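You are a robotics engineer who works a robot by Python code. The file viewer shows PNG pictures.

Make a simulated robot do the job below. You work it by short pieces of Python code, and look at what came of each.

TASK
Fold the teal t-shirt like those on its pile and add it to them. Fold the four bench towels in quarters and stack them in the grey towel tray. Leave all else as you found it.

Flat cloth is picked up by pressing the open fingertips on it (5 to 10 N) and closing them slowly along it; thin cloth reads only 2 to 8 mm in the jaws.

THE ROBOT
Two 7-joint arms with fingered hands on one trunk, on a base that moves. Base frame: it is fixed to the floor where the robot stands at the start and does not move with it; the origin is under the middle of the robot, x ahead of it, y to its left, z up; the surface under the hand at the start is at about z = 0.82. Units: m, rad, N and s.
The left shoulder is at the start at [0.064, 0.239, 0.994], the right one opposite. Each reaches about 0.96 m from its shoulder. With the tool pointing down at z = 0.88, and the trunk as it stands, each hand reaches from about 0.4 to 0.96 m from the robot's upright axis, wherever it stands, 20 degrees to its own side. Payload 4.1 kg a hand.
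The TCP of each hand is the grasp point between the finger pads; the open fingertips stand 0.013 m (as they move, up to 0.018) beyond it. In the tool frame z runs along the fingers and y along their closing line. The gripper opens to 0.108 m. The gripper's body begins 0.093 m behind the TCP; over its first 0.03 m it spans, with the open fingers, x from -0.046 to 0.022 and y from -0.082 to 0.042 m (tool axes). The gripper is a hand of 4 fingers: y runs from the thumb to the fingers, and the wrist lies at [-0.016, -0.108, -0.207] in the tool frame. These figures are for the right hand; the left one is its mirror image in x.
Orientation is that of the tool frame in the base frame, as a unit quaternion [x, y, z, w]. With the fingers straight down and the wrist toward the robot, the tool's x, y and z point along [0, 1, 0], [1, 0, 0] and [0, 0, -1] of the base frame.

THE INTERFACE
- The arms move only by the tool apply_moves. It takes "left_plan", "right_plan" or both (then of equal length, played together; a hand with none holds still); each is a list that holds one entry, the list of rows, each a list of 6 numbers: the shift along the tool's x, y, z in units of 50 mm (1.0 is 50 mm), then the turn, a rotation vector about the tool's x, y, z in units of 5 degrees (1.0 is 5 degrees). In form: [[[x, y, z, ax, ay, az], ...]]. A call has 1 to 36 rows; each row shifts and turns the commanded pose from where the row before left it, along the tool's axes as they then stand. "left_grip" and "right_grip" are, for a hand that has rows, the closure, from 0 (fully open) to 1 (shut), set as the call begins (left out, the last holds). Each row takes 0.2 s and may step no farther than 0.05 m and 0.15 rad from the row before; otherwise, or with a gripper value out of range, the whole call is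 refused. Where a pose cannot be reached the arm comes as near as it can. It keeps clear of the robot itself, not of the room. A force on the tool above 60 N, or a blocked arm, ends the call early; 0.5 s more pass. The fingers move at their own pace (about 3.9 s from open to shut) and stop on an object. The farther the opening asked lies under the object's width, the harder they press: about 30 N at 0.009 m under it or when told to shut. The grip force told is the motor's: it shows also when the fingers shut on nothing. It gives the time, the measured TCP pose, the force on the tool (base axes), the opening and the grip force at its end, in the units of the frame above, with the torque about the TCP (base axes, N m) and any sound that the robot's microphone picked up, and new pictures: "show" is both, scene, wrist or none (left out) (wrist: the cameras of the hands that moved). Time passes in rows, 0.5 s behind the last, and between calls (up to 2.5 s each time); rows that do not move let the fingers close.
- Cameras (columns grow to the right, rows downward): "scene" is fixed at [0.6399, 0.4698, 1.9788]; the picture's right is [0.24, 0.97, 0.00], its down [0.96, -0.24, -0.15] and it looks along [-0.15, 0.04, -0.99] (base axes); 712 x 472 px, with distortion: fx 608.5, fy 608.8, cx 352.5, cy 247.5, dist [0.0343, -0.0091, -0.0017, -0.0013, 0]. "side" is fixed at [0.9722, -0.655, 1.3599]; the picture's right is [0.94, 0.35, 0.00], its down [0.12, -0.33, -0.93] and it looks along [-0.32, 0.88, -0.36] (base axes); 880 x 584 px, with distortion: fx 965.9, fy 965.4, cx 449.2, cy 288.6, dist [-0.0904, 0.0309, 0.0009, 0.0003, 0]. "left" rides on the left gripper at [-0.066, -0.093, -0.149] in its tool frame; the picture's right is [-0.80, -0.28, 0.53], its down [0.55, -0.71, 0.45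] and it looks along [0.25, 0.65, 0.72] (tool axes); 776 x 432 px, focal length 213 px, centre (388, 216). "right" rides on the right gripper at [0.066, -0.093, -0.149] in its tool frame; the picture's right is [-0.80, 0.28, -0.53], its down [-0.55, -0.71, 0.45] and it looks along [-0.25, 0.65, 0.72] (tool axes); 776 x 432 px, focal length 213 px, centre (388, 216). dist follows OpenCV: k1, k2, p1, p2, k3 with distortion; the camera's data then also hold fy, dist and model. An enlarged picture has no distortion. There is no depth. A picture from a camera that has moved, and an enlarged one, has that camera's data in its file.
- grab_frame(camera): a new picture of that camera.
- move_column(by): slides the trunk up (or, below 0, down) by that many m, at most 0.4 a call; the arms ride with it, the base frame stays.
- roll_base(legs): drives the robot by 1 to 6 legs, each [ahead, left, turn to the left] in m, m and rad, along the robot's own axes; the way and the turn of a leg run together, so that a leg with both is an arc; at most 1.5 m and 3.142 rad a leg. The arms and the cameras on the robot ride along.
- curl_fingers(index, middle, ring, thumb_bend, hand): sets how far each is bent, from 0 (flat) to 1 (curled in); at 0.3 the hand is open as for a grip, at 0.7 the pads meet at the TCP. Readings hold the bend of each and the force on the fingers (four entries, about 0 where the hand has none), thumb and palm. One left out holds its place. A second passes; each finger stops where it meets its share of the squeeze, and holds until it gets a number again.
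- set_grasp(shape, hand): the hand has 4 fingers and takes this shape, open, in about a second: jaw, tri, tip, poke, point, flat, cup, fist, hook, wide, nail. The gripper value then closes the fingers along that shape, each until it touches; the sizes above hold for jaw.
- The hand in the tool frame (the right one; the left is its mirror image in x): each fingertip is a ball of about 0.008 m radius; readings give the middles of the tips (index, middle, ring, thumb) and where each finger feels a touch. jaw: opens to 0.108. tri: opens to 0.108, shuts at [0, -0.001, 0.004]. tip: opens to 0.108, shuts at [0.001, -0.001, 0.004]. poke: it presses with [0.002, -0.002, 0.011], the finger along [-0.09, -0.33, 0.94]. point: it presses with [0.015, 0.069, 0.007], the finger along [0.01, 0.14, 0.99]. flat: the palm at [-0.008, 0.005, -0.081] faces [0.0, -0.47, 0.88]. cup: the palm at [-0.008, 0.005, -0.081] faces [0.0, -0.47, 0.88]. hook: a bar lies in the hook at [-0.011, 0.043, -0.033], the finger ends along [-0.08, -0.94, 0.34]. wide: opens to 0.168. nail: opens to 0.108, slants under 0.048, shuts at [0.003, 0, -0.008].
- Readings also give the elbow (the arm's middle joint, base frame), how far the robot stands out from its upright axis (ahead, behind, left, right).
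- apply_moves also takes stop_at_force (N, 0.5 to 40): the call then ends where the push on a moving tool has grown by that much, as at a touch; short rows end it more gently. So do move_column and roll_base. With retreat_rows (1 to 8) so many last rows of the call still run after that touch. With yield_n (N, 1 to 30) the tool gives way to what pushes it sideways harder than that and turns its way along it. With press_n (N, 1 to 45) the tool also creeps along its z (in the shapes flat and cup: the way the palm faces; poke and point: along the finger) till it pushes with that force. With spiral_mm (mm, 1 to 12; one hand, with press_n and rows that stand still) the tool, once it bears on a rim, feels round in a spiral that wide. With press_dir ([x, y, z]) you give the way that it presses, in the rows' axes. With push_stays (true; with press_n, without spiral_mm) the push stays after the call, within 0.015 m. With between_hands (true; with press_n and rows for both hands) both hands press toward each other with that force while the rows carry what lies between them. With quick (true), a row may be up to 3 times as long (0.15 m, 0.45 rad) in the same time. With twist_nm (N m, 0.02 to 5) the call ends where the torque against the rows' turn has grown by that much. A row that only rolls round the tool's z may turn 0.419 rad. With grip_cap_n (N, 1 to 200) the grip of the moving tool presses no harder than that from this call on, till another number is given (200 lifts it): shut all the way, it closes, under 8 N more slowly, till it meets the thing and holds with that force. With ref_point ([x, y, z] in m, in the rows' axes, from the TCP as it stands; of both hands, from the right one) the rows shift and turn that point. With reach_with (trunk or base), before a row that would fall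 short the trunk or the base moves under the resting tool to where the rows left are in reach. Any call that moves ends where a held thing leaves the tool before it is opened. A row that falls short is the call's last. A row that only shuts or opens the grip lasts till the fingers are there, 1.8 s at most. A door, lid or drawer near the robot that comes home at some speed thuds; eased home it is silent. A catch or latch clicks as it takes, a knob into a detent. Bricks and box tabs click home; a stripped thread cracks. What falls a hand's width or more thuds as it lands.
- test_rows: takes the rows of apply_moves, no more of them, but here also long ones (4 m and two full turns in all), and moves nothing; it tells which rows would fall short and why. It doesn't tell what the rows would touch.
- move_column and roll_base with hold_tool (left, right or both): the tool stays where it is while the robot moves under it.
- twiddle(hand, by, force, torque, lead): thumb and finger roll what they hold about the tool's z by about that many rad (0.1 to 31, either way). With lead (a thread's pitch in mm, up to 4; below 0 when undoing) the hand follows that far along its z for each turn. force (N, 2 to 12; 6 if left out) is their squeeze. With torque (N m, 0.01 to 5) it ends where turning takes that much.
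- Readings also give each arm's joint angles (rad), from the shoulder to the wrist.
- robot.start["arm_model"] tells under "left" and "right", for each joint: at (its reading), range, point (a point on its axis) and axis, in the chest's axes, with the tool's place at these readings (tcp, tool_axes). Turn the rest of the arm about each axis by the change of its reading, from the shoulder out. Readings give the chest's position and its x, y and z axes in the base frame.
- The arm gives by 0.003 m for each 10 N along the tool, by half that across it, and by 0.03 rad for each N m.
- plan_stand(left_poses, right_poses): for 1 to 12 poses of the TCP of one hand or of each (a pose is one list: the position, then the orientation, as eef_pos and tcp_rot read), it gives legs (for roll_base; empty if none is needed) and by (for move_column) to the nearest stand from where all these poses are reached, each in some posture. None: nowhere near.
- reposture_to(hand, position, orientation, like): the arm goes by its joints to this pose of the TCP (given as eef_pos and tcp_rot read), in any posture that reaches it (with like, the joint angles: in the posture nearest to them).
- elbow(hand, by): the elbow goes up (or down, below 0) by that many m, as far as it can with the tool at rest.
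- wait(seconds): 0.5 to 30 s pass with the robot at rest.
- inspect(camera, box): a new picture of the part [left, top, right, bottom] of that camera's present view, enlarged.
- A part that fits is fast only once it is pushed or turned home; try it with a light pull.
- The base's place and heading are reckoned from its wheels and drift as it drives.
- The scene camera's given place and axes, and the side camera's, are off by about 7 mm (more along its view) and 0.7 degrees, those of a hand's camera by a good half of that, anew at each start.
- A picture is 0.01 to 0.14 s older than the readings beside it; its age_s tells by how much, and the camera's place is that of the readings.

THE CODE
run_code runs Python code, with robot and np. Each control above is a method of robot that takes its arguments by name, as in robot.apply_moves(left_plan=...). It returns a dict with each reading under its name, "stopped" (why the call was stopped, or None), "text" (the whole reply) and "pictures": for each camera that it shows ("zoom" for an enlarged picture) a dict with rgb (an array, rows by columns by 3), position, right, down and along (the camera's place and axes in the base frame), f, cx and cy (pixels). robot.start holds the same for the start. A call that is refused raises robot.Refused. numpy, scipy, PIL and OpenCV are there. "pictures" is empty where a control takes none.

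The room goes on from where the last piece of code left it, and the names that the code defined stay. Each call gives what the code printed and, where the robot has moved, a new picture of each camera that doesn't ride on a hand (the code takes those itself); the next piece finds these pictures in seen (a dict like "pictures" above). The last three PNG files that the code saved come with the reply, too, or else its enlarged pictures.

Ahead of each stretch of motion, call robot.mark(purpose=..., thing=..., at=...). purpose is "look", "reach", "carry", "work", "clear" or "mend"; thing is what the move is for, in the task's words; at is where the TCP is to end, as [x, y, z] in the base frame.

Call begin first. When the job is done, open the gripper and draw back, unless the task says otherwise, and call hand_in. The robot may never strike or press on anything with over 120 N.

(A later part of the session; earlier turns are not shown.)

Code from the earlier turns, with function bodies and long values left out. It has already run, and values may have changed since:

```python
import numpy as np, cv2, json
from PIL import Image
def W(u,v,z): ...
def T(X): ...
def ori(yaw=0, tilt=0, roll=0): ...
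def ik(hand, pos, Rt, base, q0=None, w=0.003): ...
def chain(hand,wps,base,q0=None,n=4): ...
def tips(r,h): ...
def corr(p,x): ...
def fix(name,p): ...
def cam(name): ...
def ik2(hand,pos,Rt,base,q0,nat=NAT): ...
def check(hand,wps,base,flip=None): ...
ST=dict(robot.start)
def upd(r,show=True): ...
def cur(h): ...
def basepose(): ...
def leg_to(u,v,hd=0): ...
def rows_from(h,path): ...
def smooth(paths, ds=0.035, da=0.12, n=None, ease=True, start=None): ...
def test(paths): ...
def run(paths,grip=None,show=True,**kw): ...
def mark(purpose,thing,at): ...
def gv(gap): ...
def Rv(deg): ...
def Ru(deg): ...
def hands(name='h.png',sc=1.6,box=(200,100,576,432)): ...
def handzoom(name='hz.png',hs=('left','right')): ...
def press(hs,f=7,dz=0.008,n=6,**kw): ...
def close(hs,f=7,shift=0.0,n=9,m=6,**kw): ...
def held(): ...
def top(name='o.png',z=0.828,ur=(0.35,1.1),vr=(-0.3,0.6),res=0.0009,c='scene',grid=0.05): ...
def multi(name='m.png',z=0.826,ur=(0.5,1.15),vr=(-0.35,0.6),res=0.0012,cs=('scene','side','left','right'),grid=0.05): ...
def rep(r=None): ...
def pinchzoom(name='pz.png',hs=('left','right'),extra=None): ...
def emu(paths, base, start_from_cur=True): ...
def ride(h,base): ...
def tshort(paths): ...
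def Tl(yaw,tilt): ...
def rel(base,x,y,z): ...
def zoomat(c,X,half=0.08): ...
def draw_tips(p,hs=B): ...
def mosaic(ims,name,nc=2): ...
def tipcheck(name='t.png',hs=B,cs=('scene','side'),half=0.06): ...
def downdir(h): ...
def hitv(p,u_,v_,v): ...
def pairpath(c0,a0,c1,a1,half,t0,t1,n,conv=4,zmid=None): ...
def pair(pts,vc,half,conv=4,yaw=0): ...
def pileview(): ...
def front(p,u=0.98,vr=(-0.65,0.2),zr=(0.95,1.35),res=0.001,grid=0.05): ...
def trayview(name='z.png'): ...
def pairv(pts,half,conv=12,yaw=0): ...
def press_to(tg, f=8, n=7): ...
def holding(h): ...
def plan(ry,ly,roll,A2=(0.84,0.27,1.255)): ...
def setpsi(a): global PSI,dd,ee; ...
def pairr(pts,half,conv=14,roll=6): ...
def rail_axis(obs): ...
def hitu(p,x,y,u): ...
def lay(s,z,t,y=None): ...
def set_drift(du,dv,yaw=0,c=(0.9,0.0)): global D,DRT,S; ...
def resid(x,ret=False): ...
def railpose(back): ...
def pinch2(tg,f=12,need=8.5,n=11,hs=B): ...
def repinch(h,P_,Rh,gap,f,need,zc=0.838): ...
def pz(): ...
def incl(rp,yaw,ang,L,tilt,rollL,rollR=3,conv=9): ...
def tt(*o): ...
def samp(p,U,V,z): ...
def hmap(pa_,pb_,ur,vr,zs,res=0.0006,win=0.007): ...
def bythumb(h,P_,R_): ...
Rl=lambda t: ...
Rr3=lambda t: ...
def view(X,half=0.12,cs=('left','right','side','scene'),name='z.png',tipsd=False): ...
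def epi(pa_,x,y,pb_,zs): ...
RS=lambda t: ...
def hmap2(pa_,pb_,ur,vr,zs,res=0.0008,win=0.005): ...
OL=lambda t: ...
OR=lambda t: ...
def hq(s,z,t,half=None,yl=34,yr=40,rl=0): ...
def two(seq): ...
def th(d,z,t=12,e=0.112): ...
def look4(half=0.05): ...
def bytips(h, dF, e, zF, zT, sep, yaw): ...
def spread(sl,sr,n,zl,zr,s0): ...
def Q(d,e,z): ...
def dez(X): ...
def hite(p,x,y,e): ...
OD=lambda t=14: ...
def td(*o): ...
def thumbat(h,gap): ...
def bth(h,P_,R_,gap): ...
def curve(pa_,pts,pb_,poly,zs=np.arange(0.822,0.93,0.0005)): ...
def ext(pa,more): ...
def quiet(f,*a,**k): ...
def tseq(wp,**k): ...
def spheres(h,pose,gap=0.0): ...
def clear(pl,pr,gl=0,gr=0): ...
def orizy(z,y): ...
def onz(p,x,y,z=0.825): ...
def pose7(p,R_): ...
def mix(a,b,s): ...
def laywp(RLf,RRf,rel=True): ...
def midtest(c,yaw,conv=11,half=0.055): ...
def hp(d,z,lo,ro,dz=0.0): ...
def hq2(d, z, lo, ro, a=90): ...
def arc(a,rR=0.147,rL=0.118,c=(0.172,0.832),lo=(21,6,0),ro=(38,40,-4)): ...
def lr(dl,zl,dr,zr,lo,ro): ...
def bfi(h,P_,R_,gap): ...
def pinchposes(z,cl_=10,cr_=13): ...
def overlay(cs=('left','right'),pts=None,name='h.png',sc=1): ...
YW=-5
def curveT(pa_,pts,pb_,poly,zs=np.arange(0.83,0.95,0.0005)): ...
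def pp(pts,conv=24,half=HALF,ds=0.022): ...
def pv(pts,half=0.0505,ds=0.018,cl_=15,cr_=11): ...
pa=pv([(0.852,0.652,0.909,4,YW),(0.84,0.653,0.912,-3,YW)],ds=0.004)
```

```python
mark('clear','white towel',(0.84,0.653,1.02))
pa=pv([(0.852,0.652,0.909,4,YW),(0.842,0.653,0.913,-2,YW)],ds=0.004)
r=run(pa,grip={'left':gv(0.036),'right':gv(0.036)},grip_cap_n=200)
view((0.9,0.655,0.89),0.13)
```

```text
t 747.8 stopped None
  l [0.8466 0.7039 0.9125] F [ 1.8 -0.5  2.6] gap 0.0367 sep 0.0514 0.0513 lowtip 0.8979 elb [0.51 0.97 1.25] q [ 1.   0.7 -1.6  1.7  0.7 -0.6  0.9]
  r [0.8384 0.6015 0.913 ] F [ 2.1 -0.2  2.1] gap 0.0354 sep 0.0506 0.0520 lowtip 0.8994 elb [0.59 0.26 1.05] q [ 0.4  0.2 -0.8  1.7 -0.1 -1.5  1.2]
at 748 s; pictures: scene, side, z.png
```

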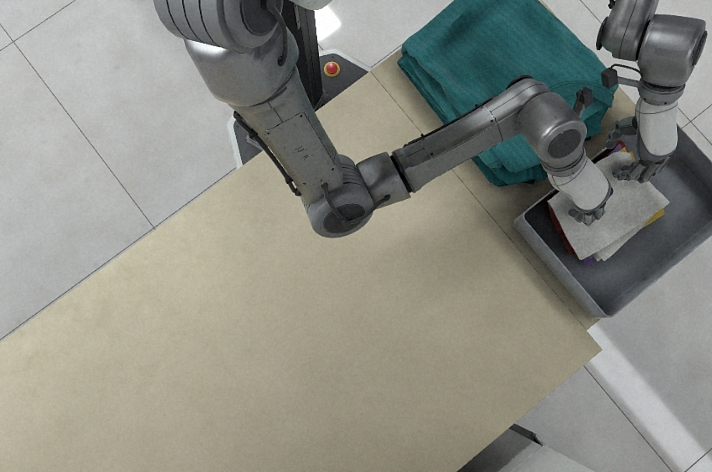

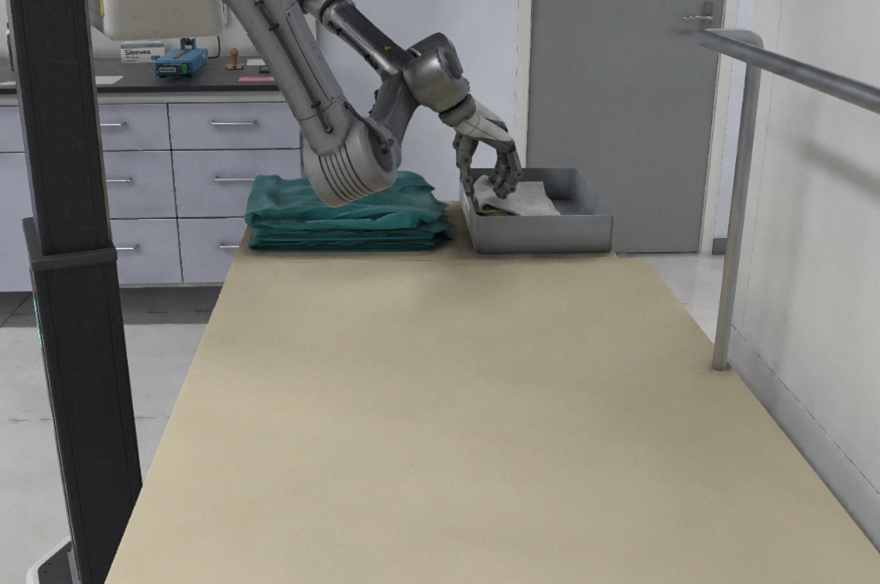

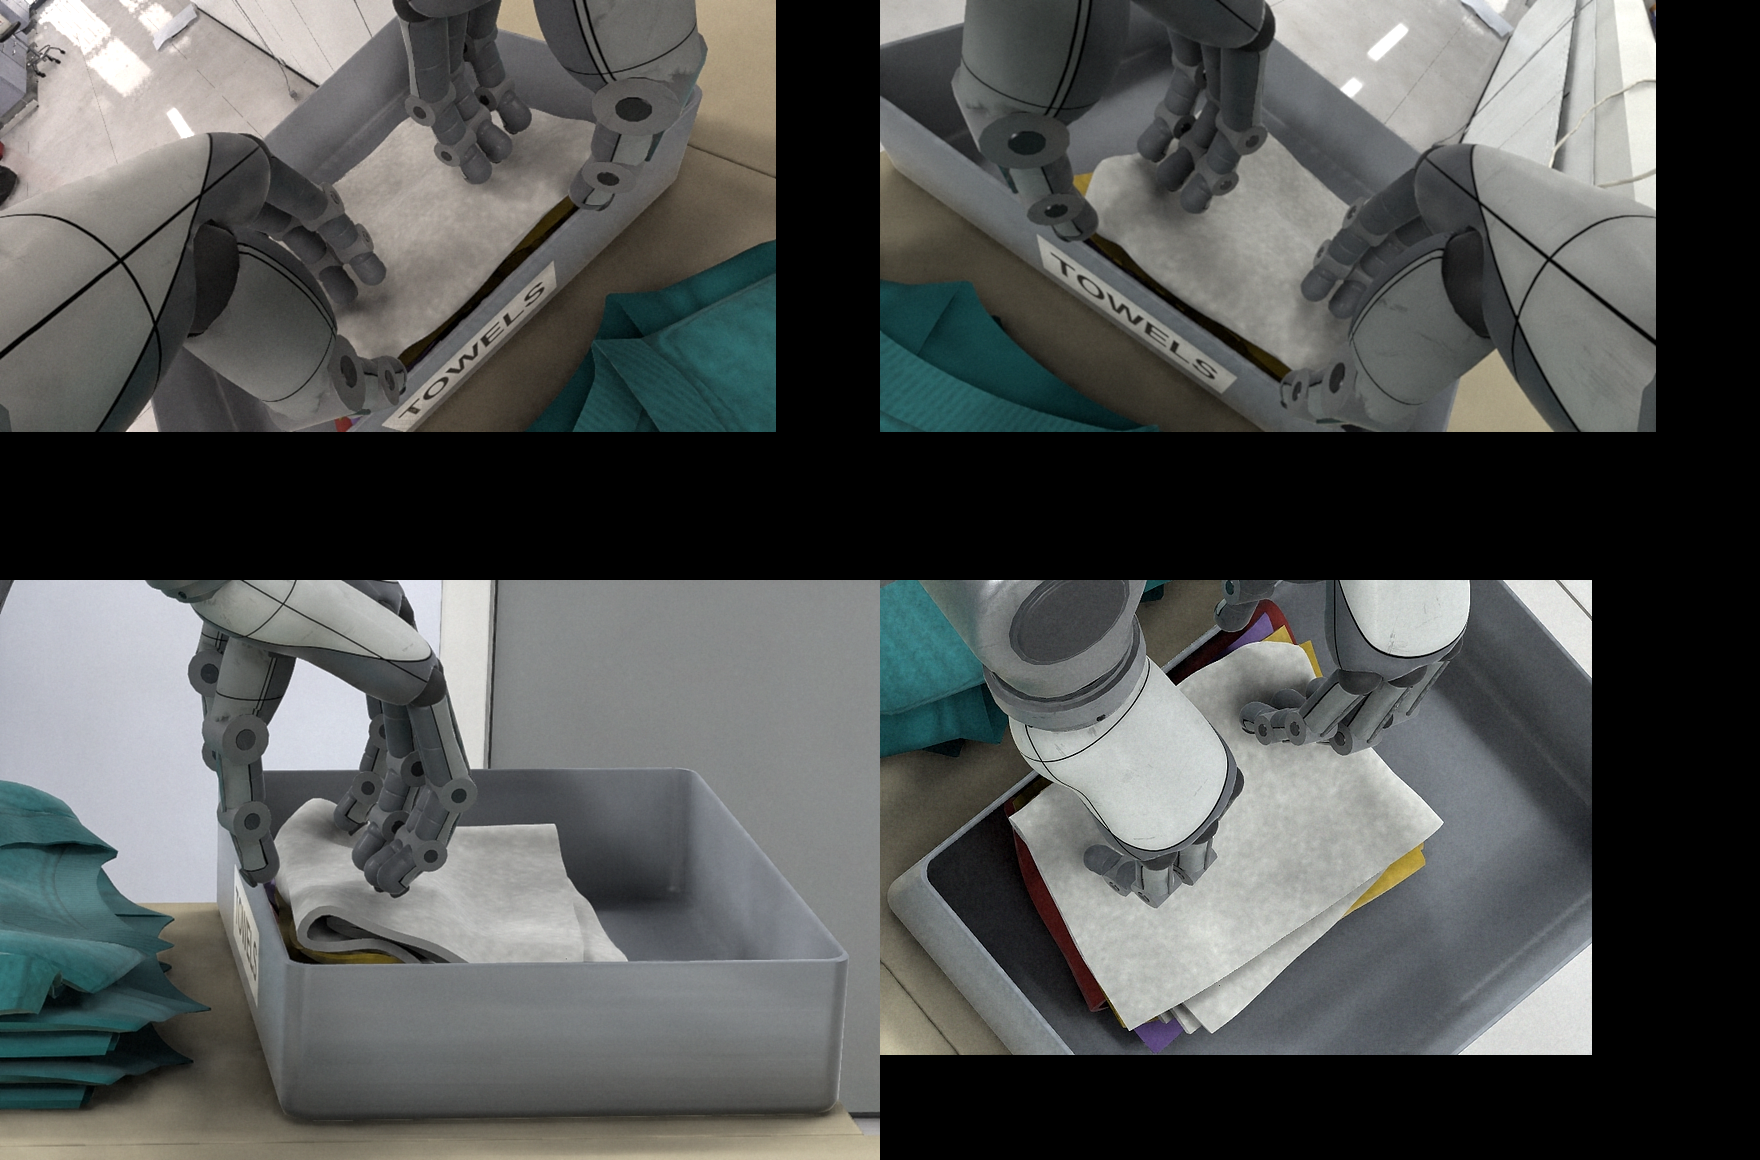

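```python
pa=pv([(0.842,0.653,0.96,-2,YW),(0.825,0.65,1.02,0,YW),(0.77,0.64,1.07,5,YW)],ds=0.03)
print(tshort(pa))
mark('clear','white towel',(0.77,0.64,1.07))
r=run(pa,grip={'left':gv(0.06),'right':gv(0.06)})
view((0.9,0.655,0.88),0.14)
```

```text
8 every row is in reach
True
t 750.5 stopped None
  l [0.7735 0.6913 1.0704] F [0.  1.5 3.1] gap 0.0567 sep 0.0741 0.0749 lowtip 1.0568 elb [0.46 1.04 1.31] q [ 1.   1.  -1.4  2.2  0.5 -0.8  1.1]
  r [0.7648 0.5893 1.0694] F [ 0.7 -0.1 -1.2] gap 0.0567 sep 0.0755 0.0757 lowtip 1.0543 elb [0.6  0.28 1.05] q [ 0.4  0.2 -0.9  2.2 -0.2 -1.9  1.2]
at 751 s; pictures: scene, side, z.png
```

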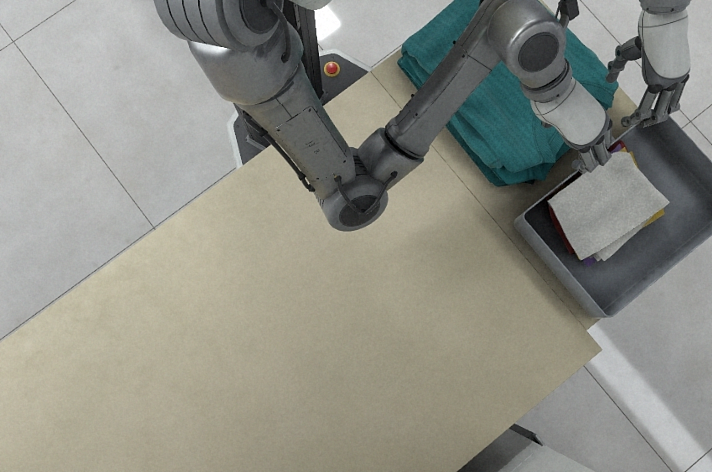

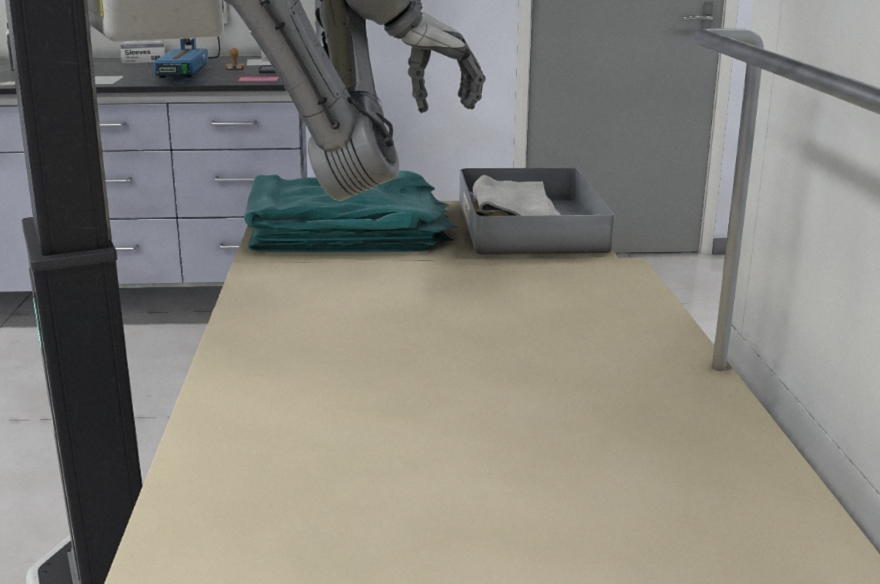

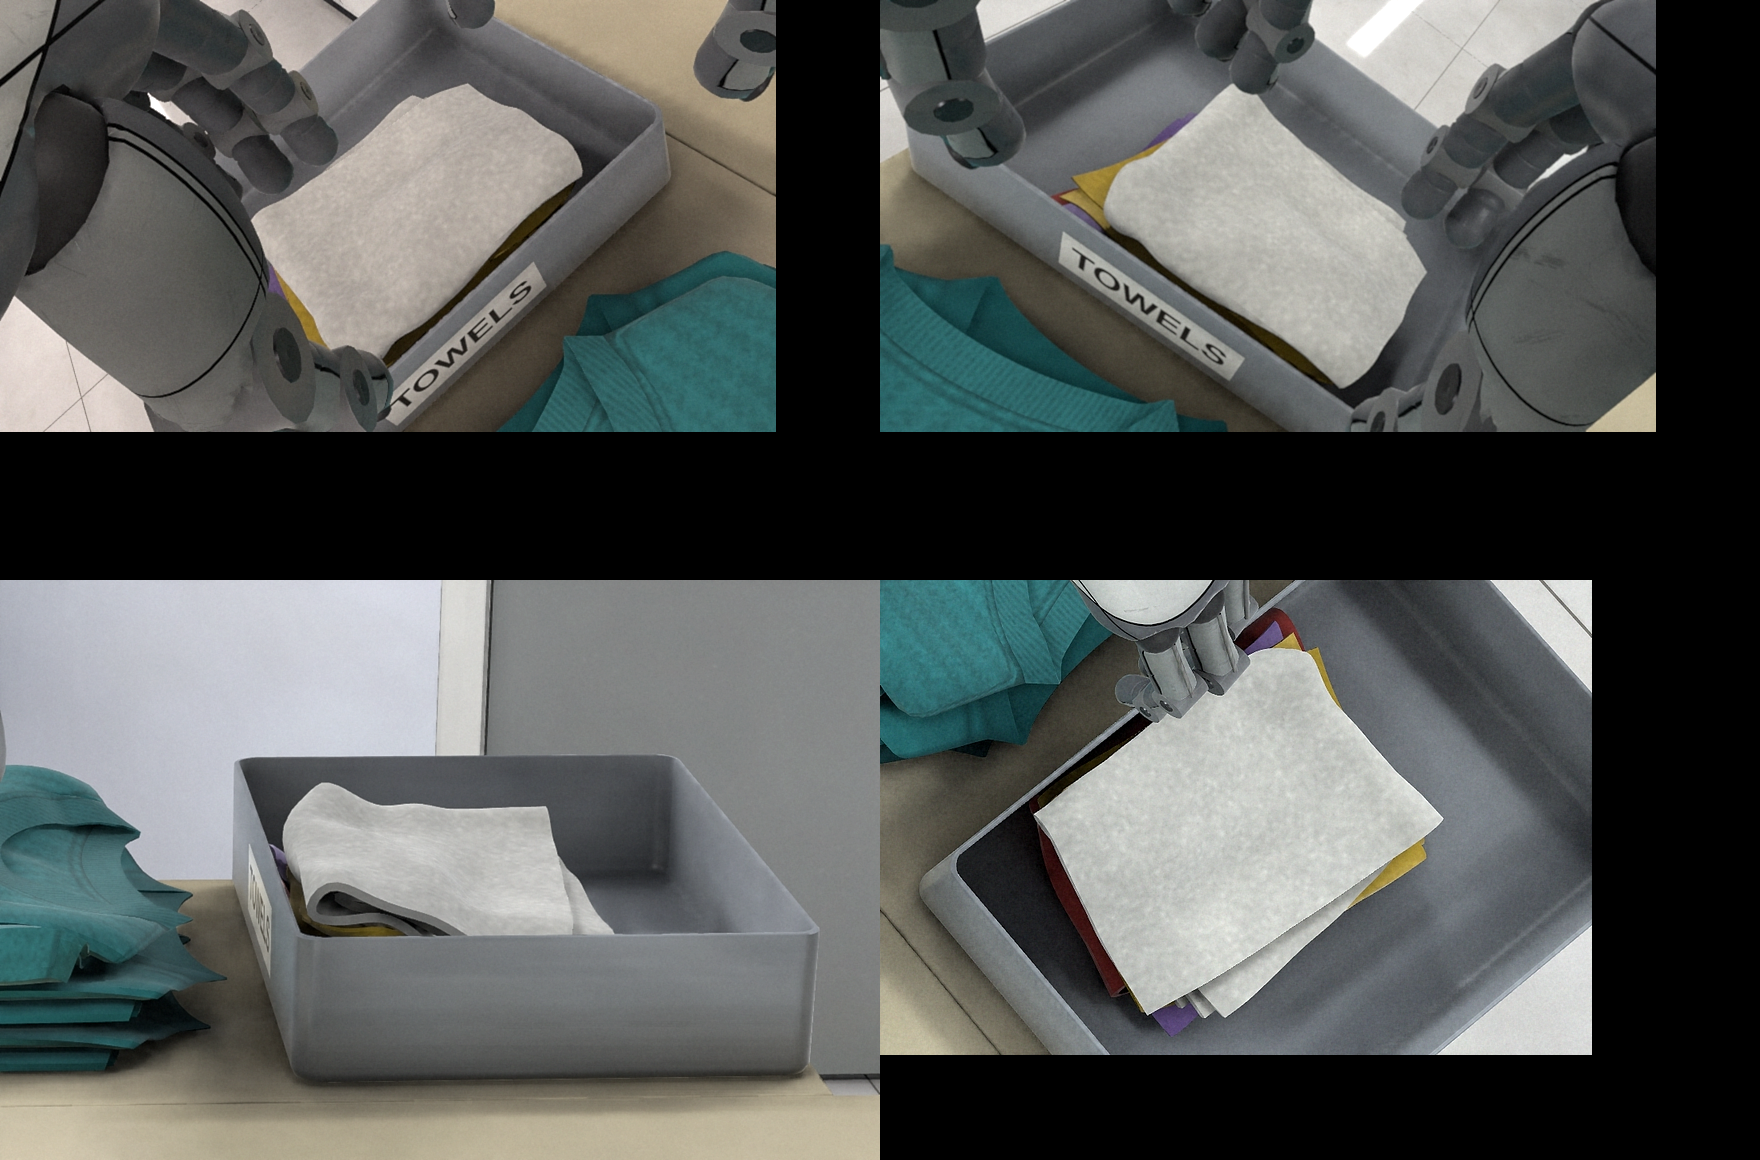

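```python
a=zoomat('scene',W(0.9,0.655,0.88),0.13);b=zoomat('side',W(0.9,0.655,0.88),0.10)
c=zoomat('side',W(0.65,0.65,0.87),0.2);d=zoomat('right',W(0.9,0.68,0.885),0.09)
def br(p):
    x=p['rgb'].astype(float);return Image.fromarray(np.clip(x*min(1.6,220/np.percentile(x.max(-1),97)),0,255).astype('uint8'))
mosaic([br(a),br(b),br(c),br(d)],'z.png')
multi(z=0.885,ur=(0.75,1.1),vr=(0.48,0.88),res=0.0006,cs=('scene','left','right','side'))
```

```text
at 751 s; pictures: z.png, m.png
```

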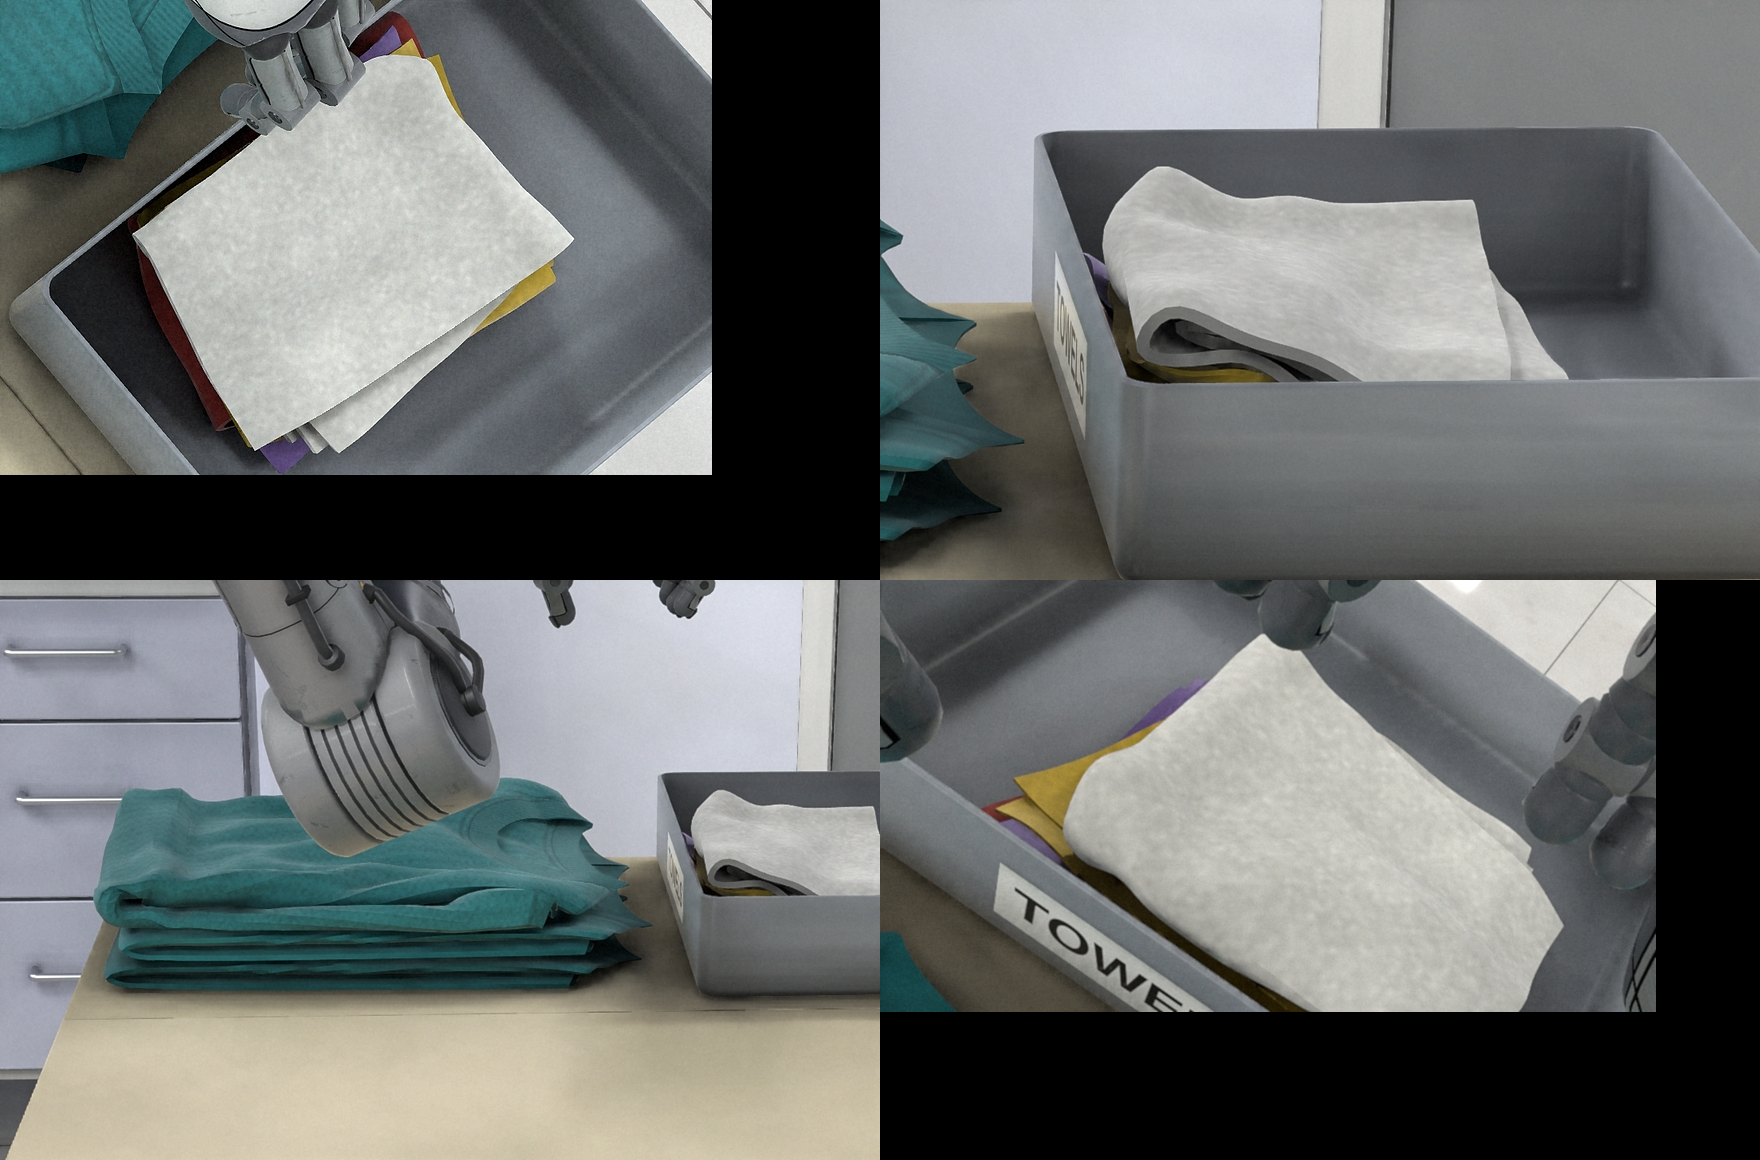

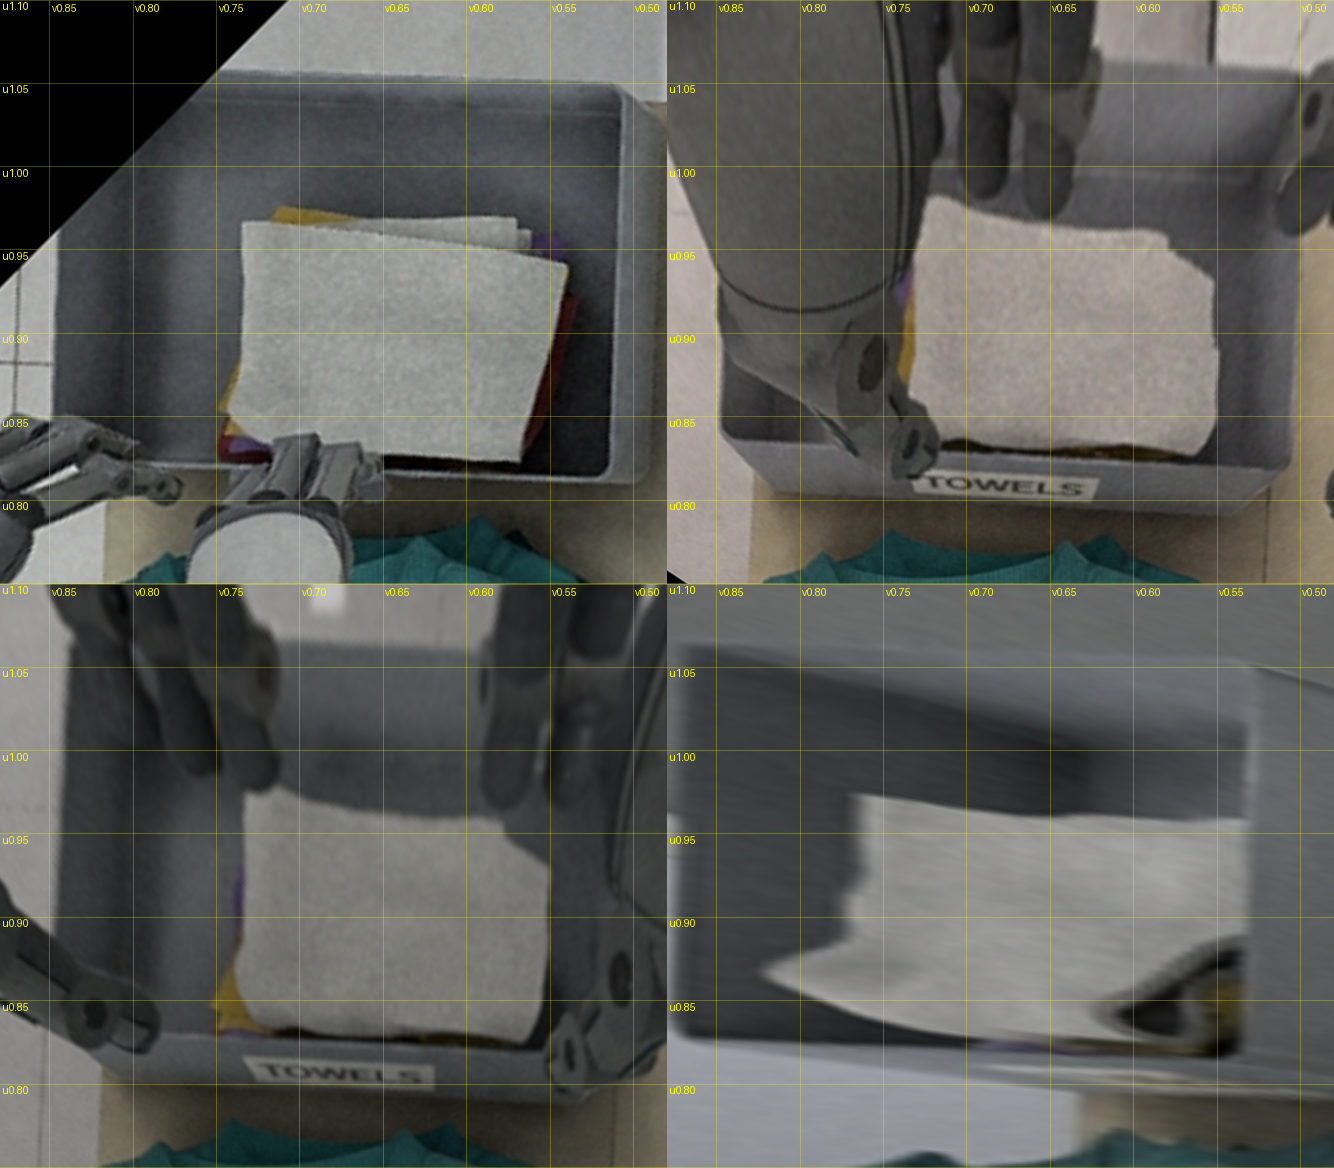

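```python
X=(0.945,0.567,0.868)
ps_={c:zoomat(c,W(*X),0.045) for c in ('scene','left','right')}
ps_['side']=zoomat('side',W(0.87,0.565,0.885),0.05)
mosaic([br(ps_[c]) for c in ('scene','side','left','right')],'z.png')
for c in ps_: print(c,ps_[c]['rgb'].shape)
```

```text
scene (475, 712, 3)
left (432, 776, 3)
right (432, 776, 3)
side (580, 880, 3)
at 751 s; pictures: z.png
```

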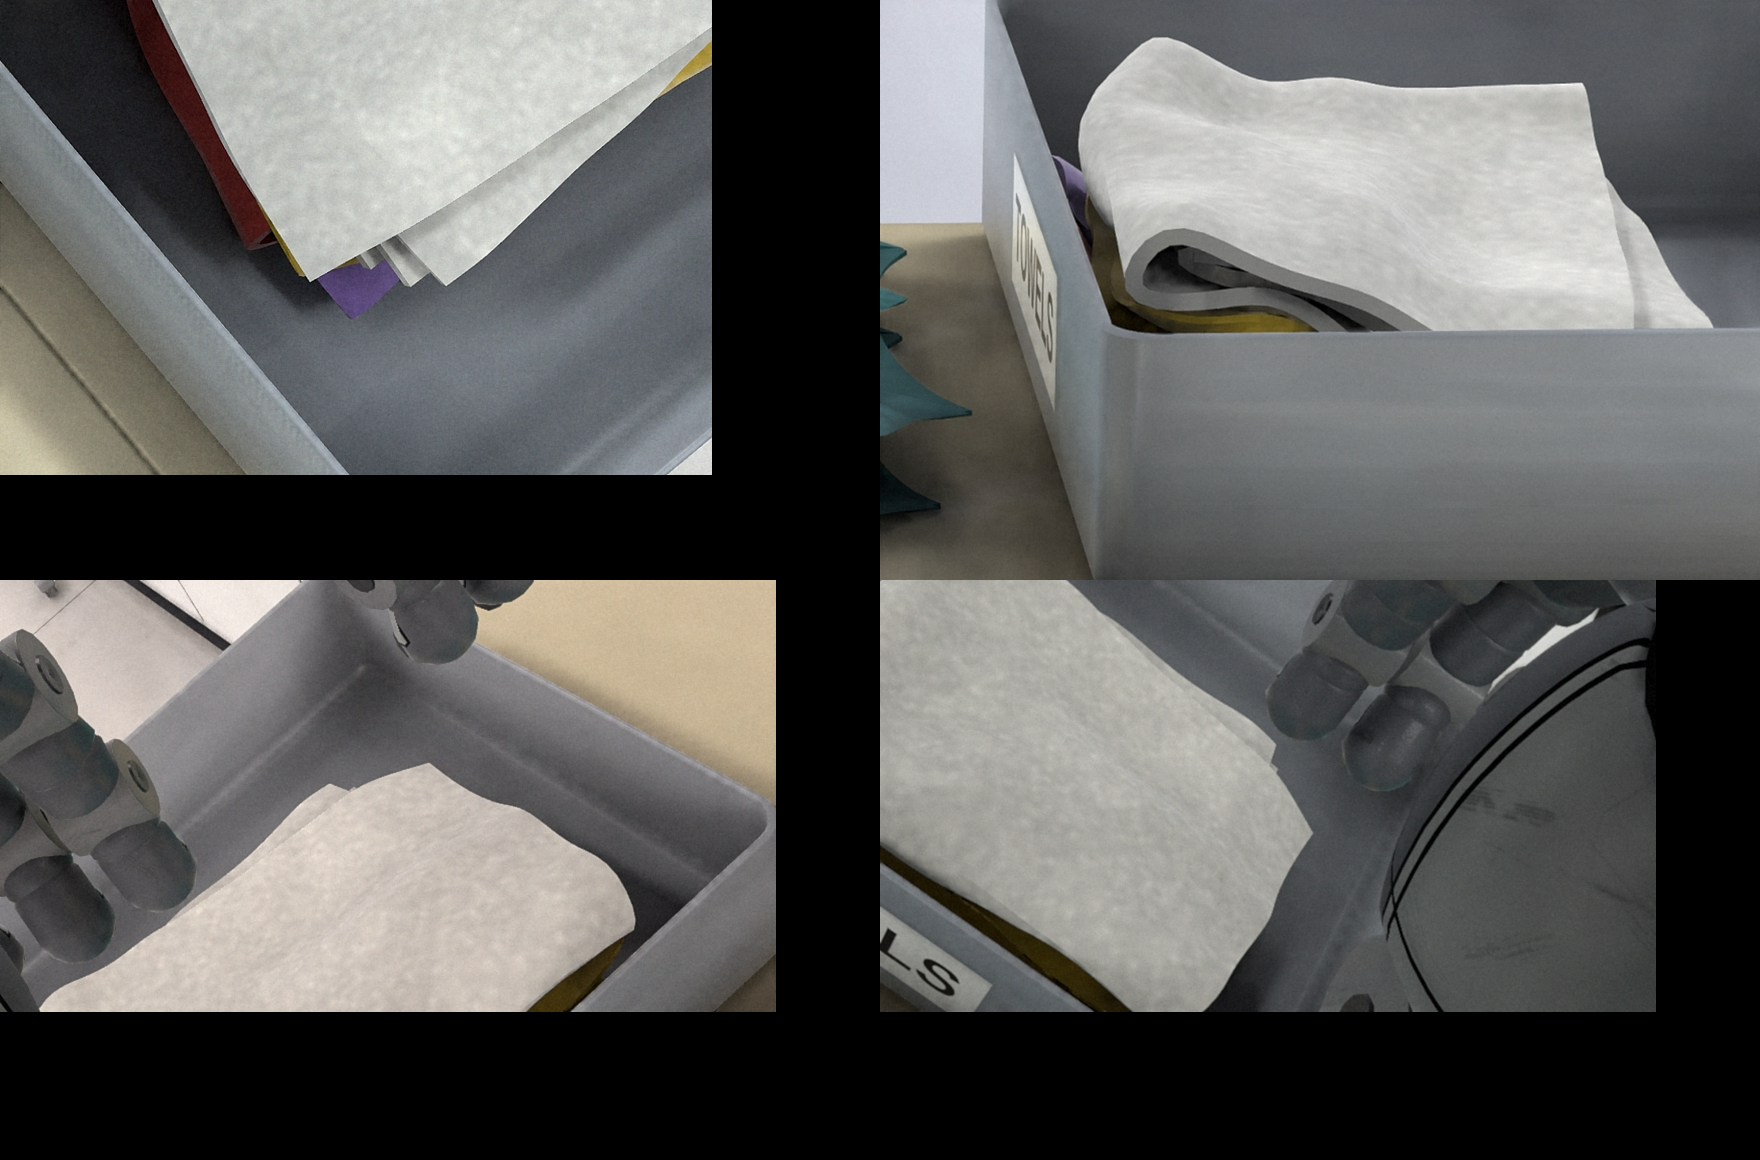

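```python
s_,l_,r_=ps_['scene'],ps_['left'],ps_['right']
c1=tt((s_,311,281),(l_,430,763-580),(r_,1312-880,833-580))
c2=tt((s_,444,286),(l_,330,784-580),(r_,1276-880,745-580))
c3=tt((s_,408,285),(l_,354,787-580),(r_,1277-880,768-580))
def onz(p,x,y,z):
    d=np.array(p['along'])+np.array(p['right'])*(x-p['cx'])/p['f']+np.array(p['down'])*(y-p['cy'])/p['f']
    o=np.array(p['position']);return T(o+d*(z-o[2])/d[2])
zz=(c1[2]+c2[2])/2
C=np.array([onz(s_,311,281,c1[2]),onz(s_,444,286,c2[2]),onz(s_,408,285,c2[2]-0.004),onz(s_,368,267,c2[2]-0.008)])
print(np.round(C,3));print(np.round(np.linalg.norm(C[:,None,:2]-C[None,:,:2],axis=-1),3));print(np.round(np.linalg.norm(C[:,:2]-C[:,:2].mean(0),axis=-1),3))
```

```text
[0.944 0.546 0.867] [0.0017 0.0009 0.0009]
[0.972 0.576 0.868] [0.0012 0.0004 0.0009]
[0.966 0.57  0.863] [0.0008 0.0003 0.0005]
[[0.945 0.547 0.867]
 [0.973 0.577 0.868]
 [0.966 0.57  0.864]
 [0.955 0.566 0.86 ]]
[[0.    0.04  0.031 0.021]
 [0.04  0.    0.009 0.021]
 [0.031 0.009 0.    0.012]
 [0.021 0.021 0.012 0.   ]]
[0.023 0.018 0.008 0.005]
at 751 s; pictures: none, as the robot has not moved
```

```python
st=robot.start['pictures']
print(st.keys())
A=Image.fromarray(st['scene']['rgb']);A2=Image.fromarray(cam('scene')['rgb'])
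B1=Image.fromarray(st['side']['rgb']);B2=Image.fromarray(cam('side')['rgb'])
mosaic([A,A2,B1,B2],'z.png')
hands()
pl,Rl=cur('left');pr,Rr=cur('right')
pa=smooth({'left':[(pl+np.array([-0.06,0.0,0.06]),ori(YW-10,12,-4))],'right':[(pr+np.array([-0.03,-0.14,0.06]),ori(YW+11,12,4))]},ds=0.02,da=0.09)
print(tshort(pa))
```

```text
dict_keys(['scene', 'right', 'left', 'side'])
10 right hand would fall short: row 9, 10 (row 9: the arm would meet the robot's body; short by 0.005 m and 0.0 rad; the last pose is in reach with the trunk moved by -0.2 m; with reach_with the robot looks for a place from which the rows are in reach)
False
at 751 s; pictures: scene, side, z.png, h.png
```

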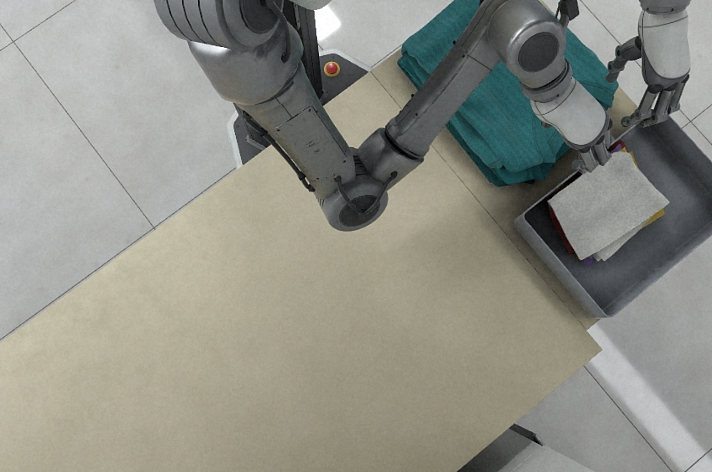

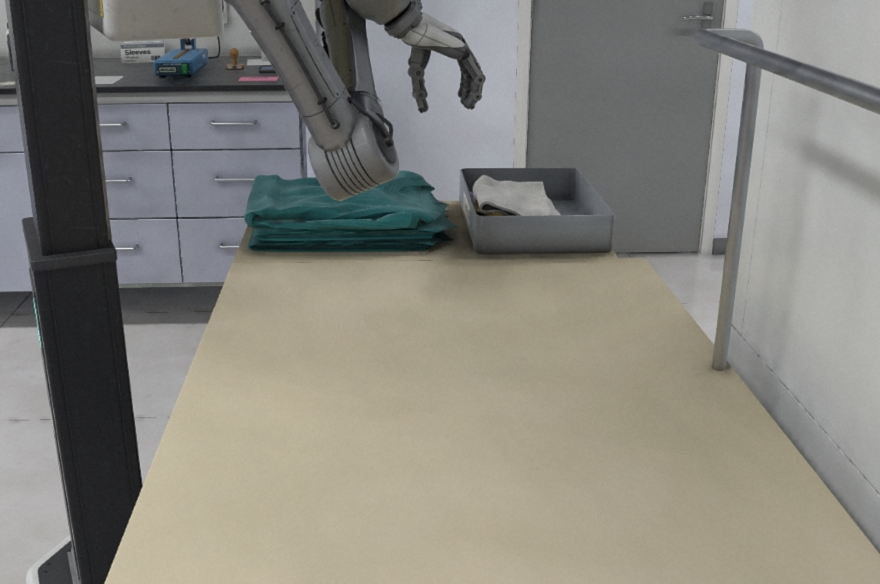

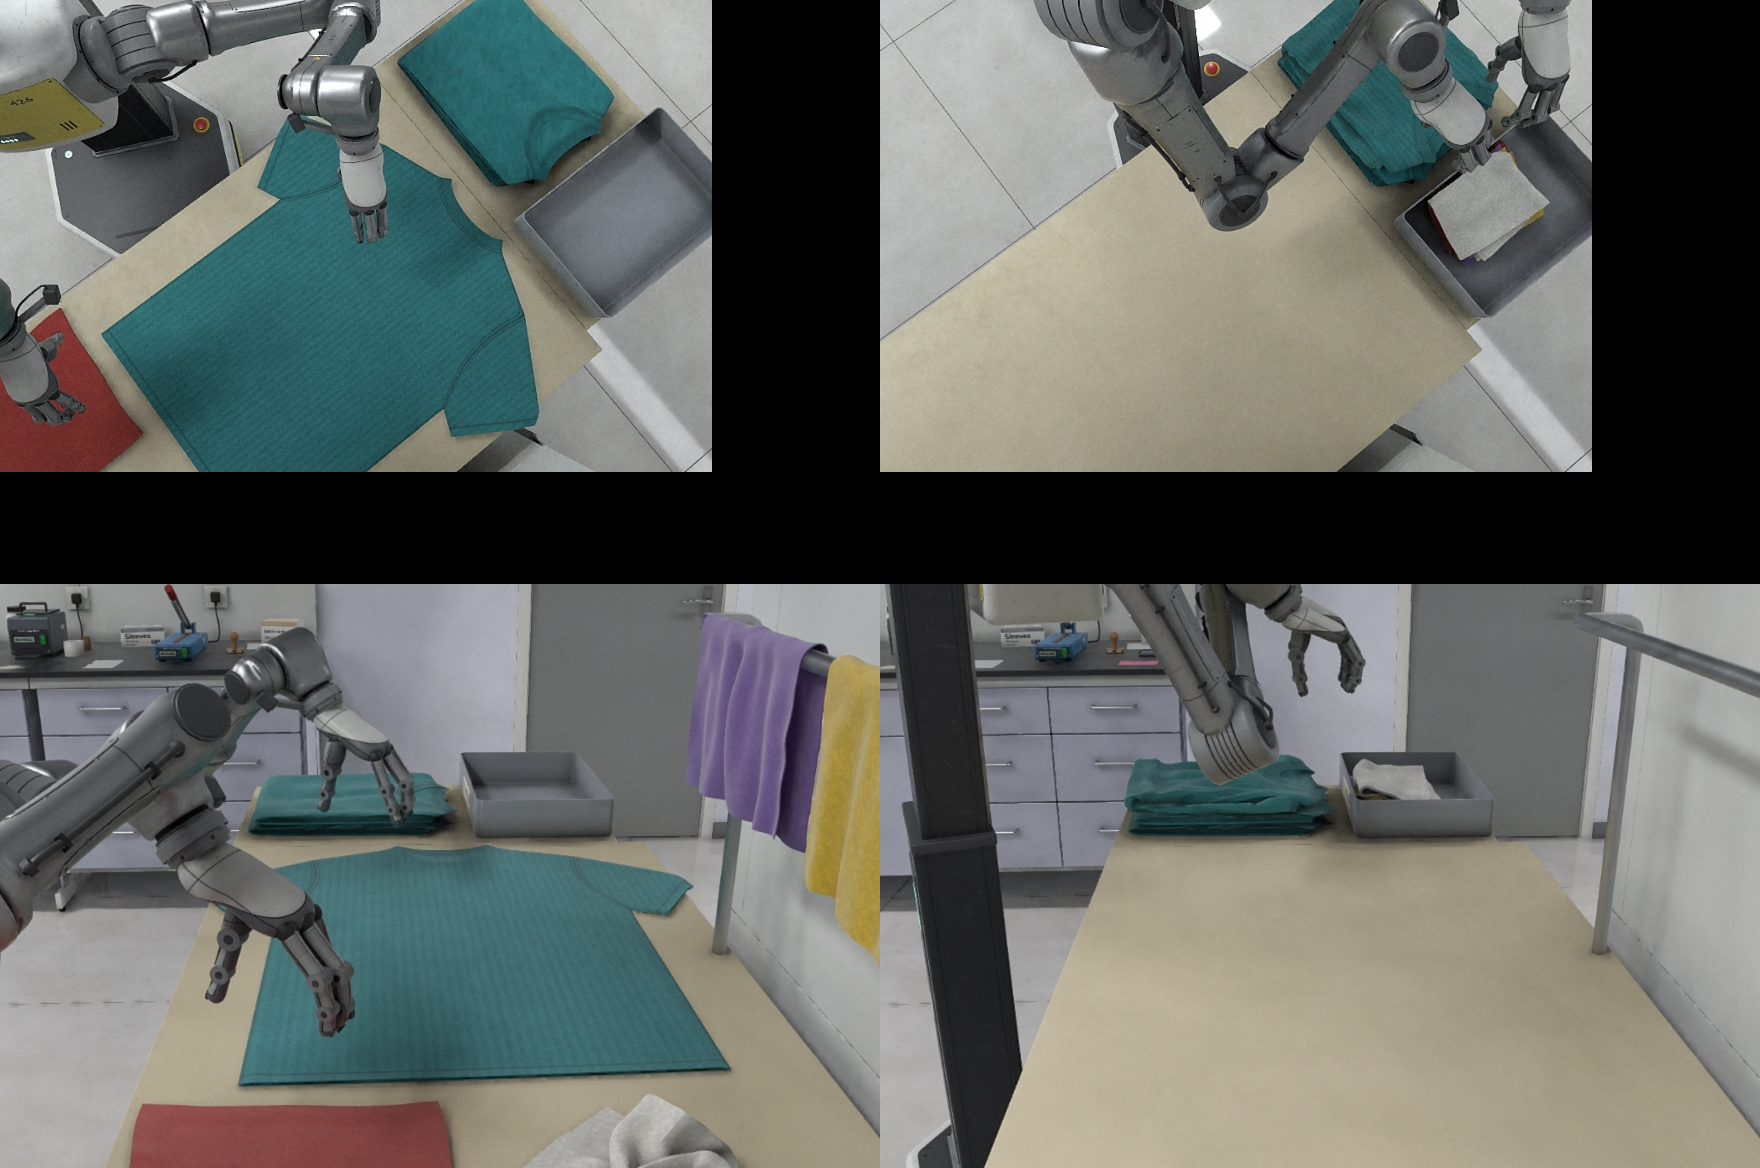

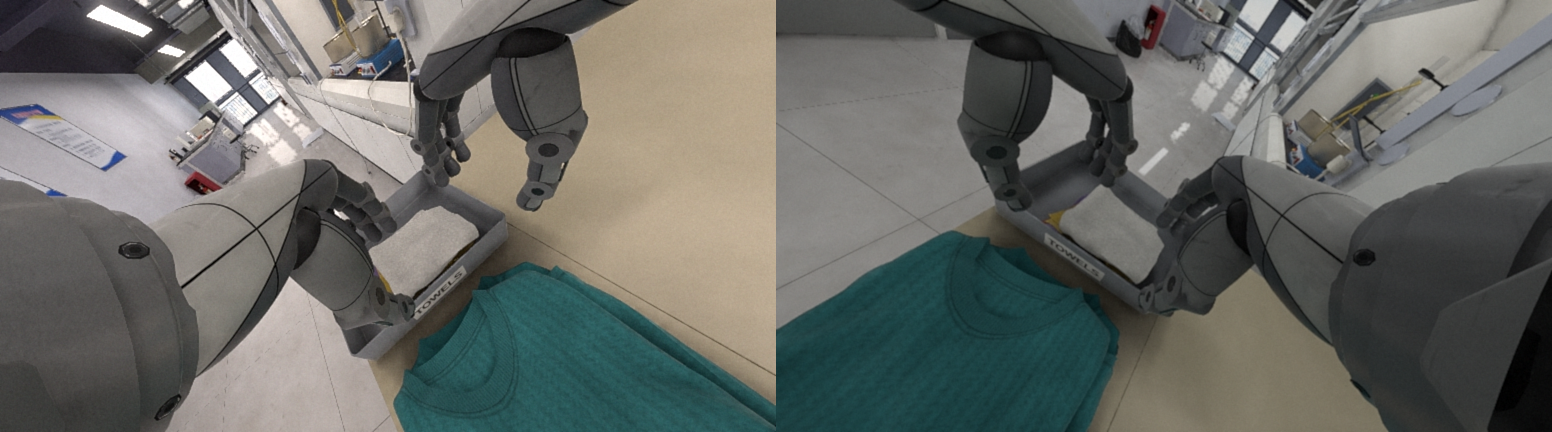

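```python
for dr,tr in (((-0.01,-0.16,0.03),20),((0.0,-0.16,0.02),25),((0.0,-0.12,0.0),25)):
    pa=smooth({'left':[(pl+np.array([-0.05,0.03,0.05]),ori(YW-10,15,-4))],'right':[(pr+np.array(dr),ori(YW+11,tr,4))]},ds=0.02,da=0.09)
    ok=tshort(pa)
    if ok: break
if ok:
    mark('clear','bench towels',tuple(pr+np.array(dr)))
    r=run(pa,grip={'left':0.0,'right':0.0})
    a=zoomat('scene',W(0.78,0.66,0.89),0.26);b=zoomat('side',W(0.78,0.65,0.87),0.22)
    mosaic([br(a),br(b)],'z.png')
```

```text
10 every row is in reach
t 753.6 stopped None
  l [0.7223 0.7221 1.1209] F [ 0.3 -0.1  2.3] gap 0.1048 sep 0.1221 0.1224 lowtip 1.0951 elb [0.38 1.07 1.31] q [ 0.9  1.2 -1.3  2.4  0.2 -0.9  1.3]
  r [0.7534 0.431  1.1004] F [-1.2 -0.1  0.7] gap 0.104 sep 0.1220 0.1219 lowtip 1.0685 elb [0.38 0.28 1.01] q [-0.1 -0.1 -0.5  2.5 -0.6 -1.5  0.4]
at 754 s; pictures: scene, side, z.png
```

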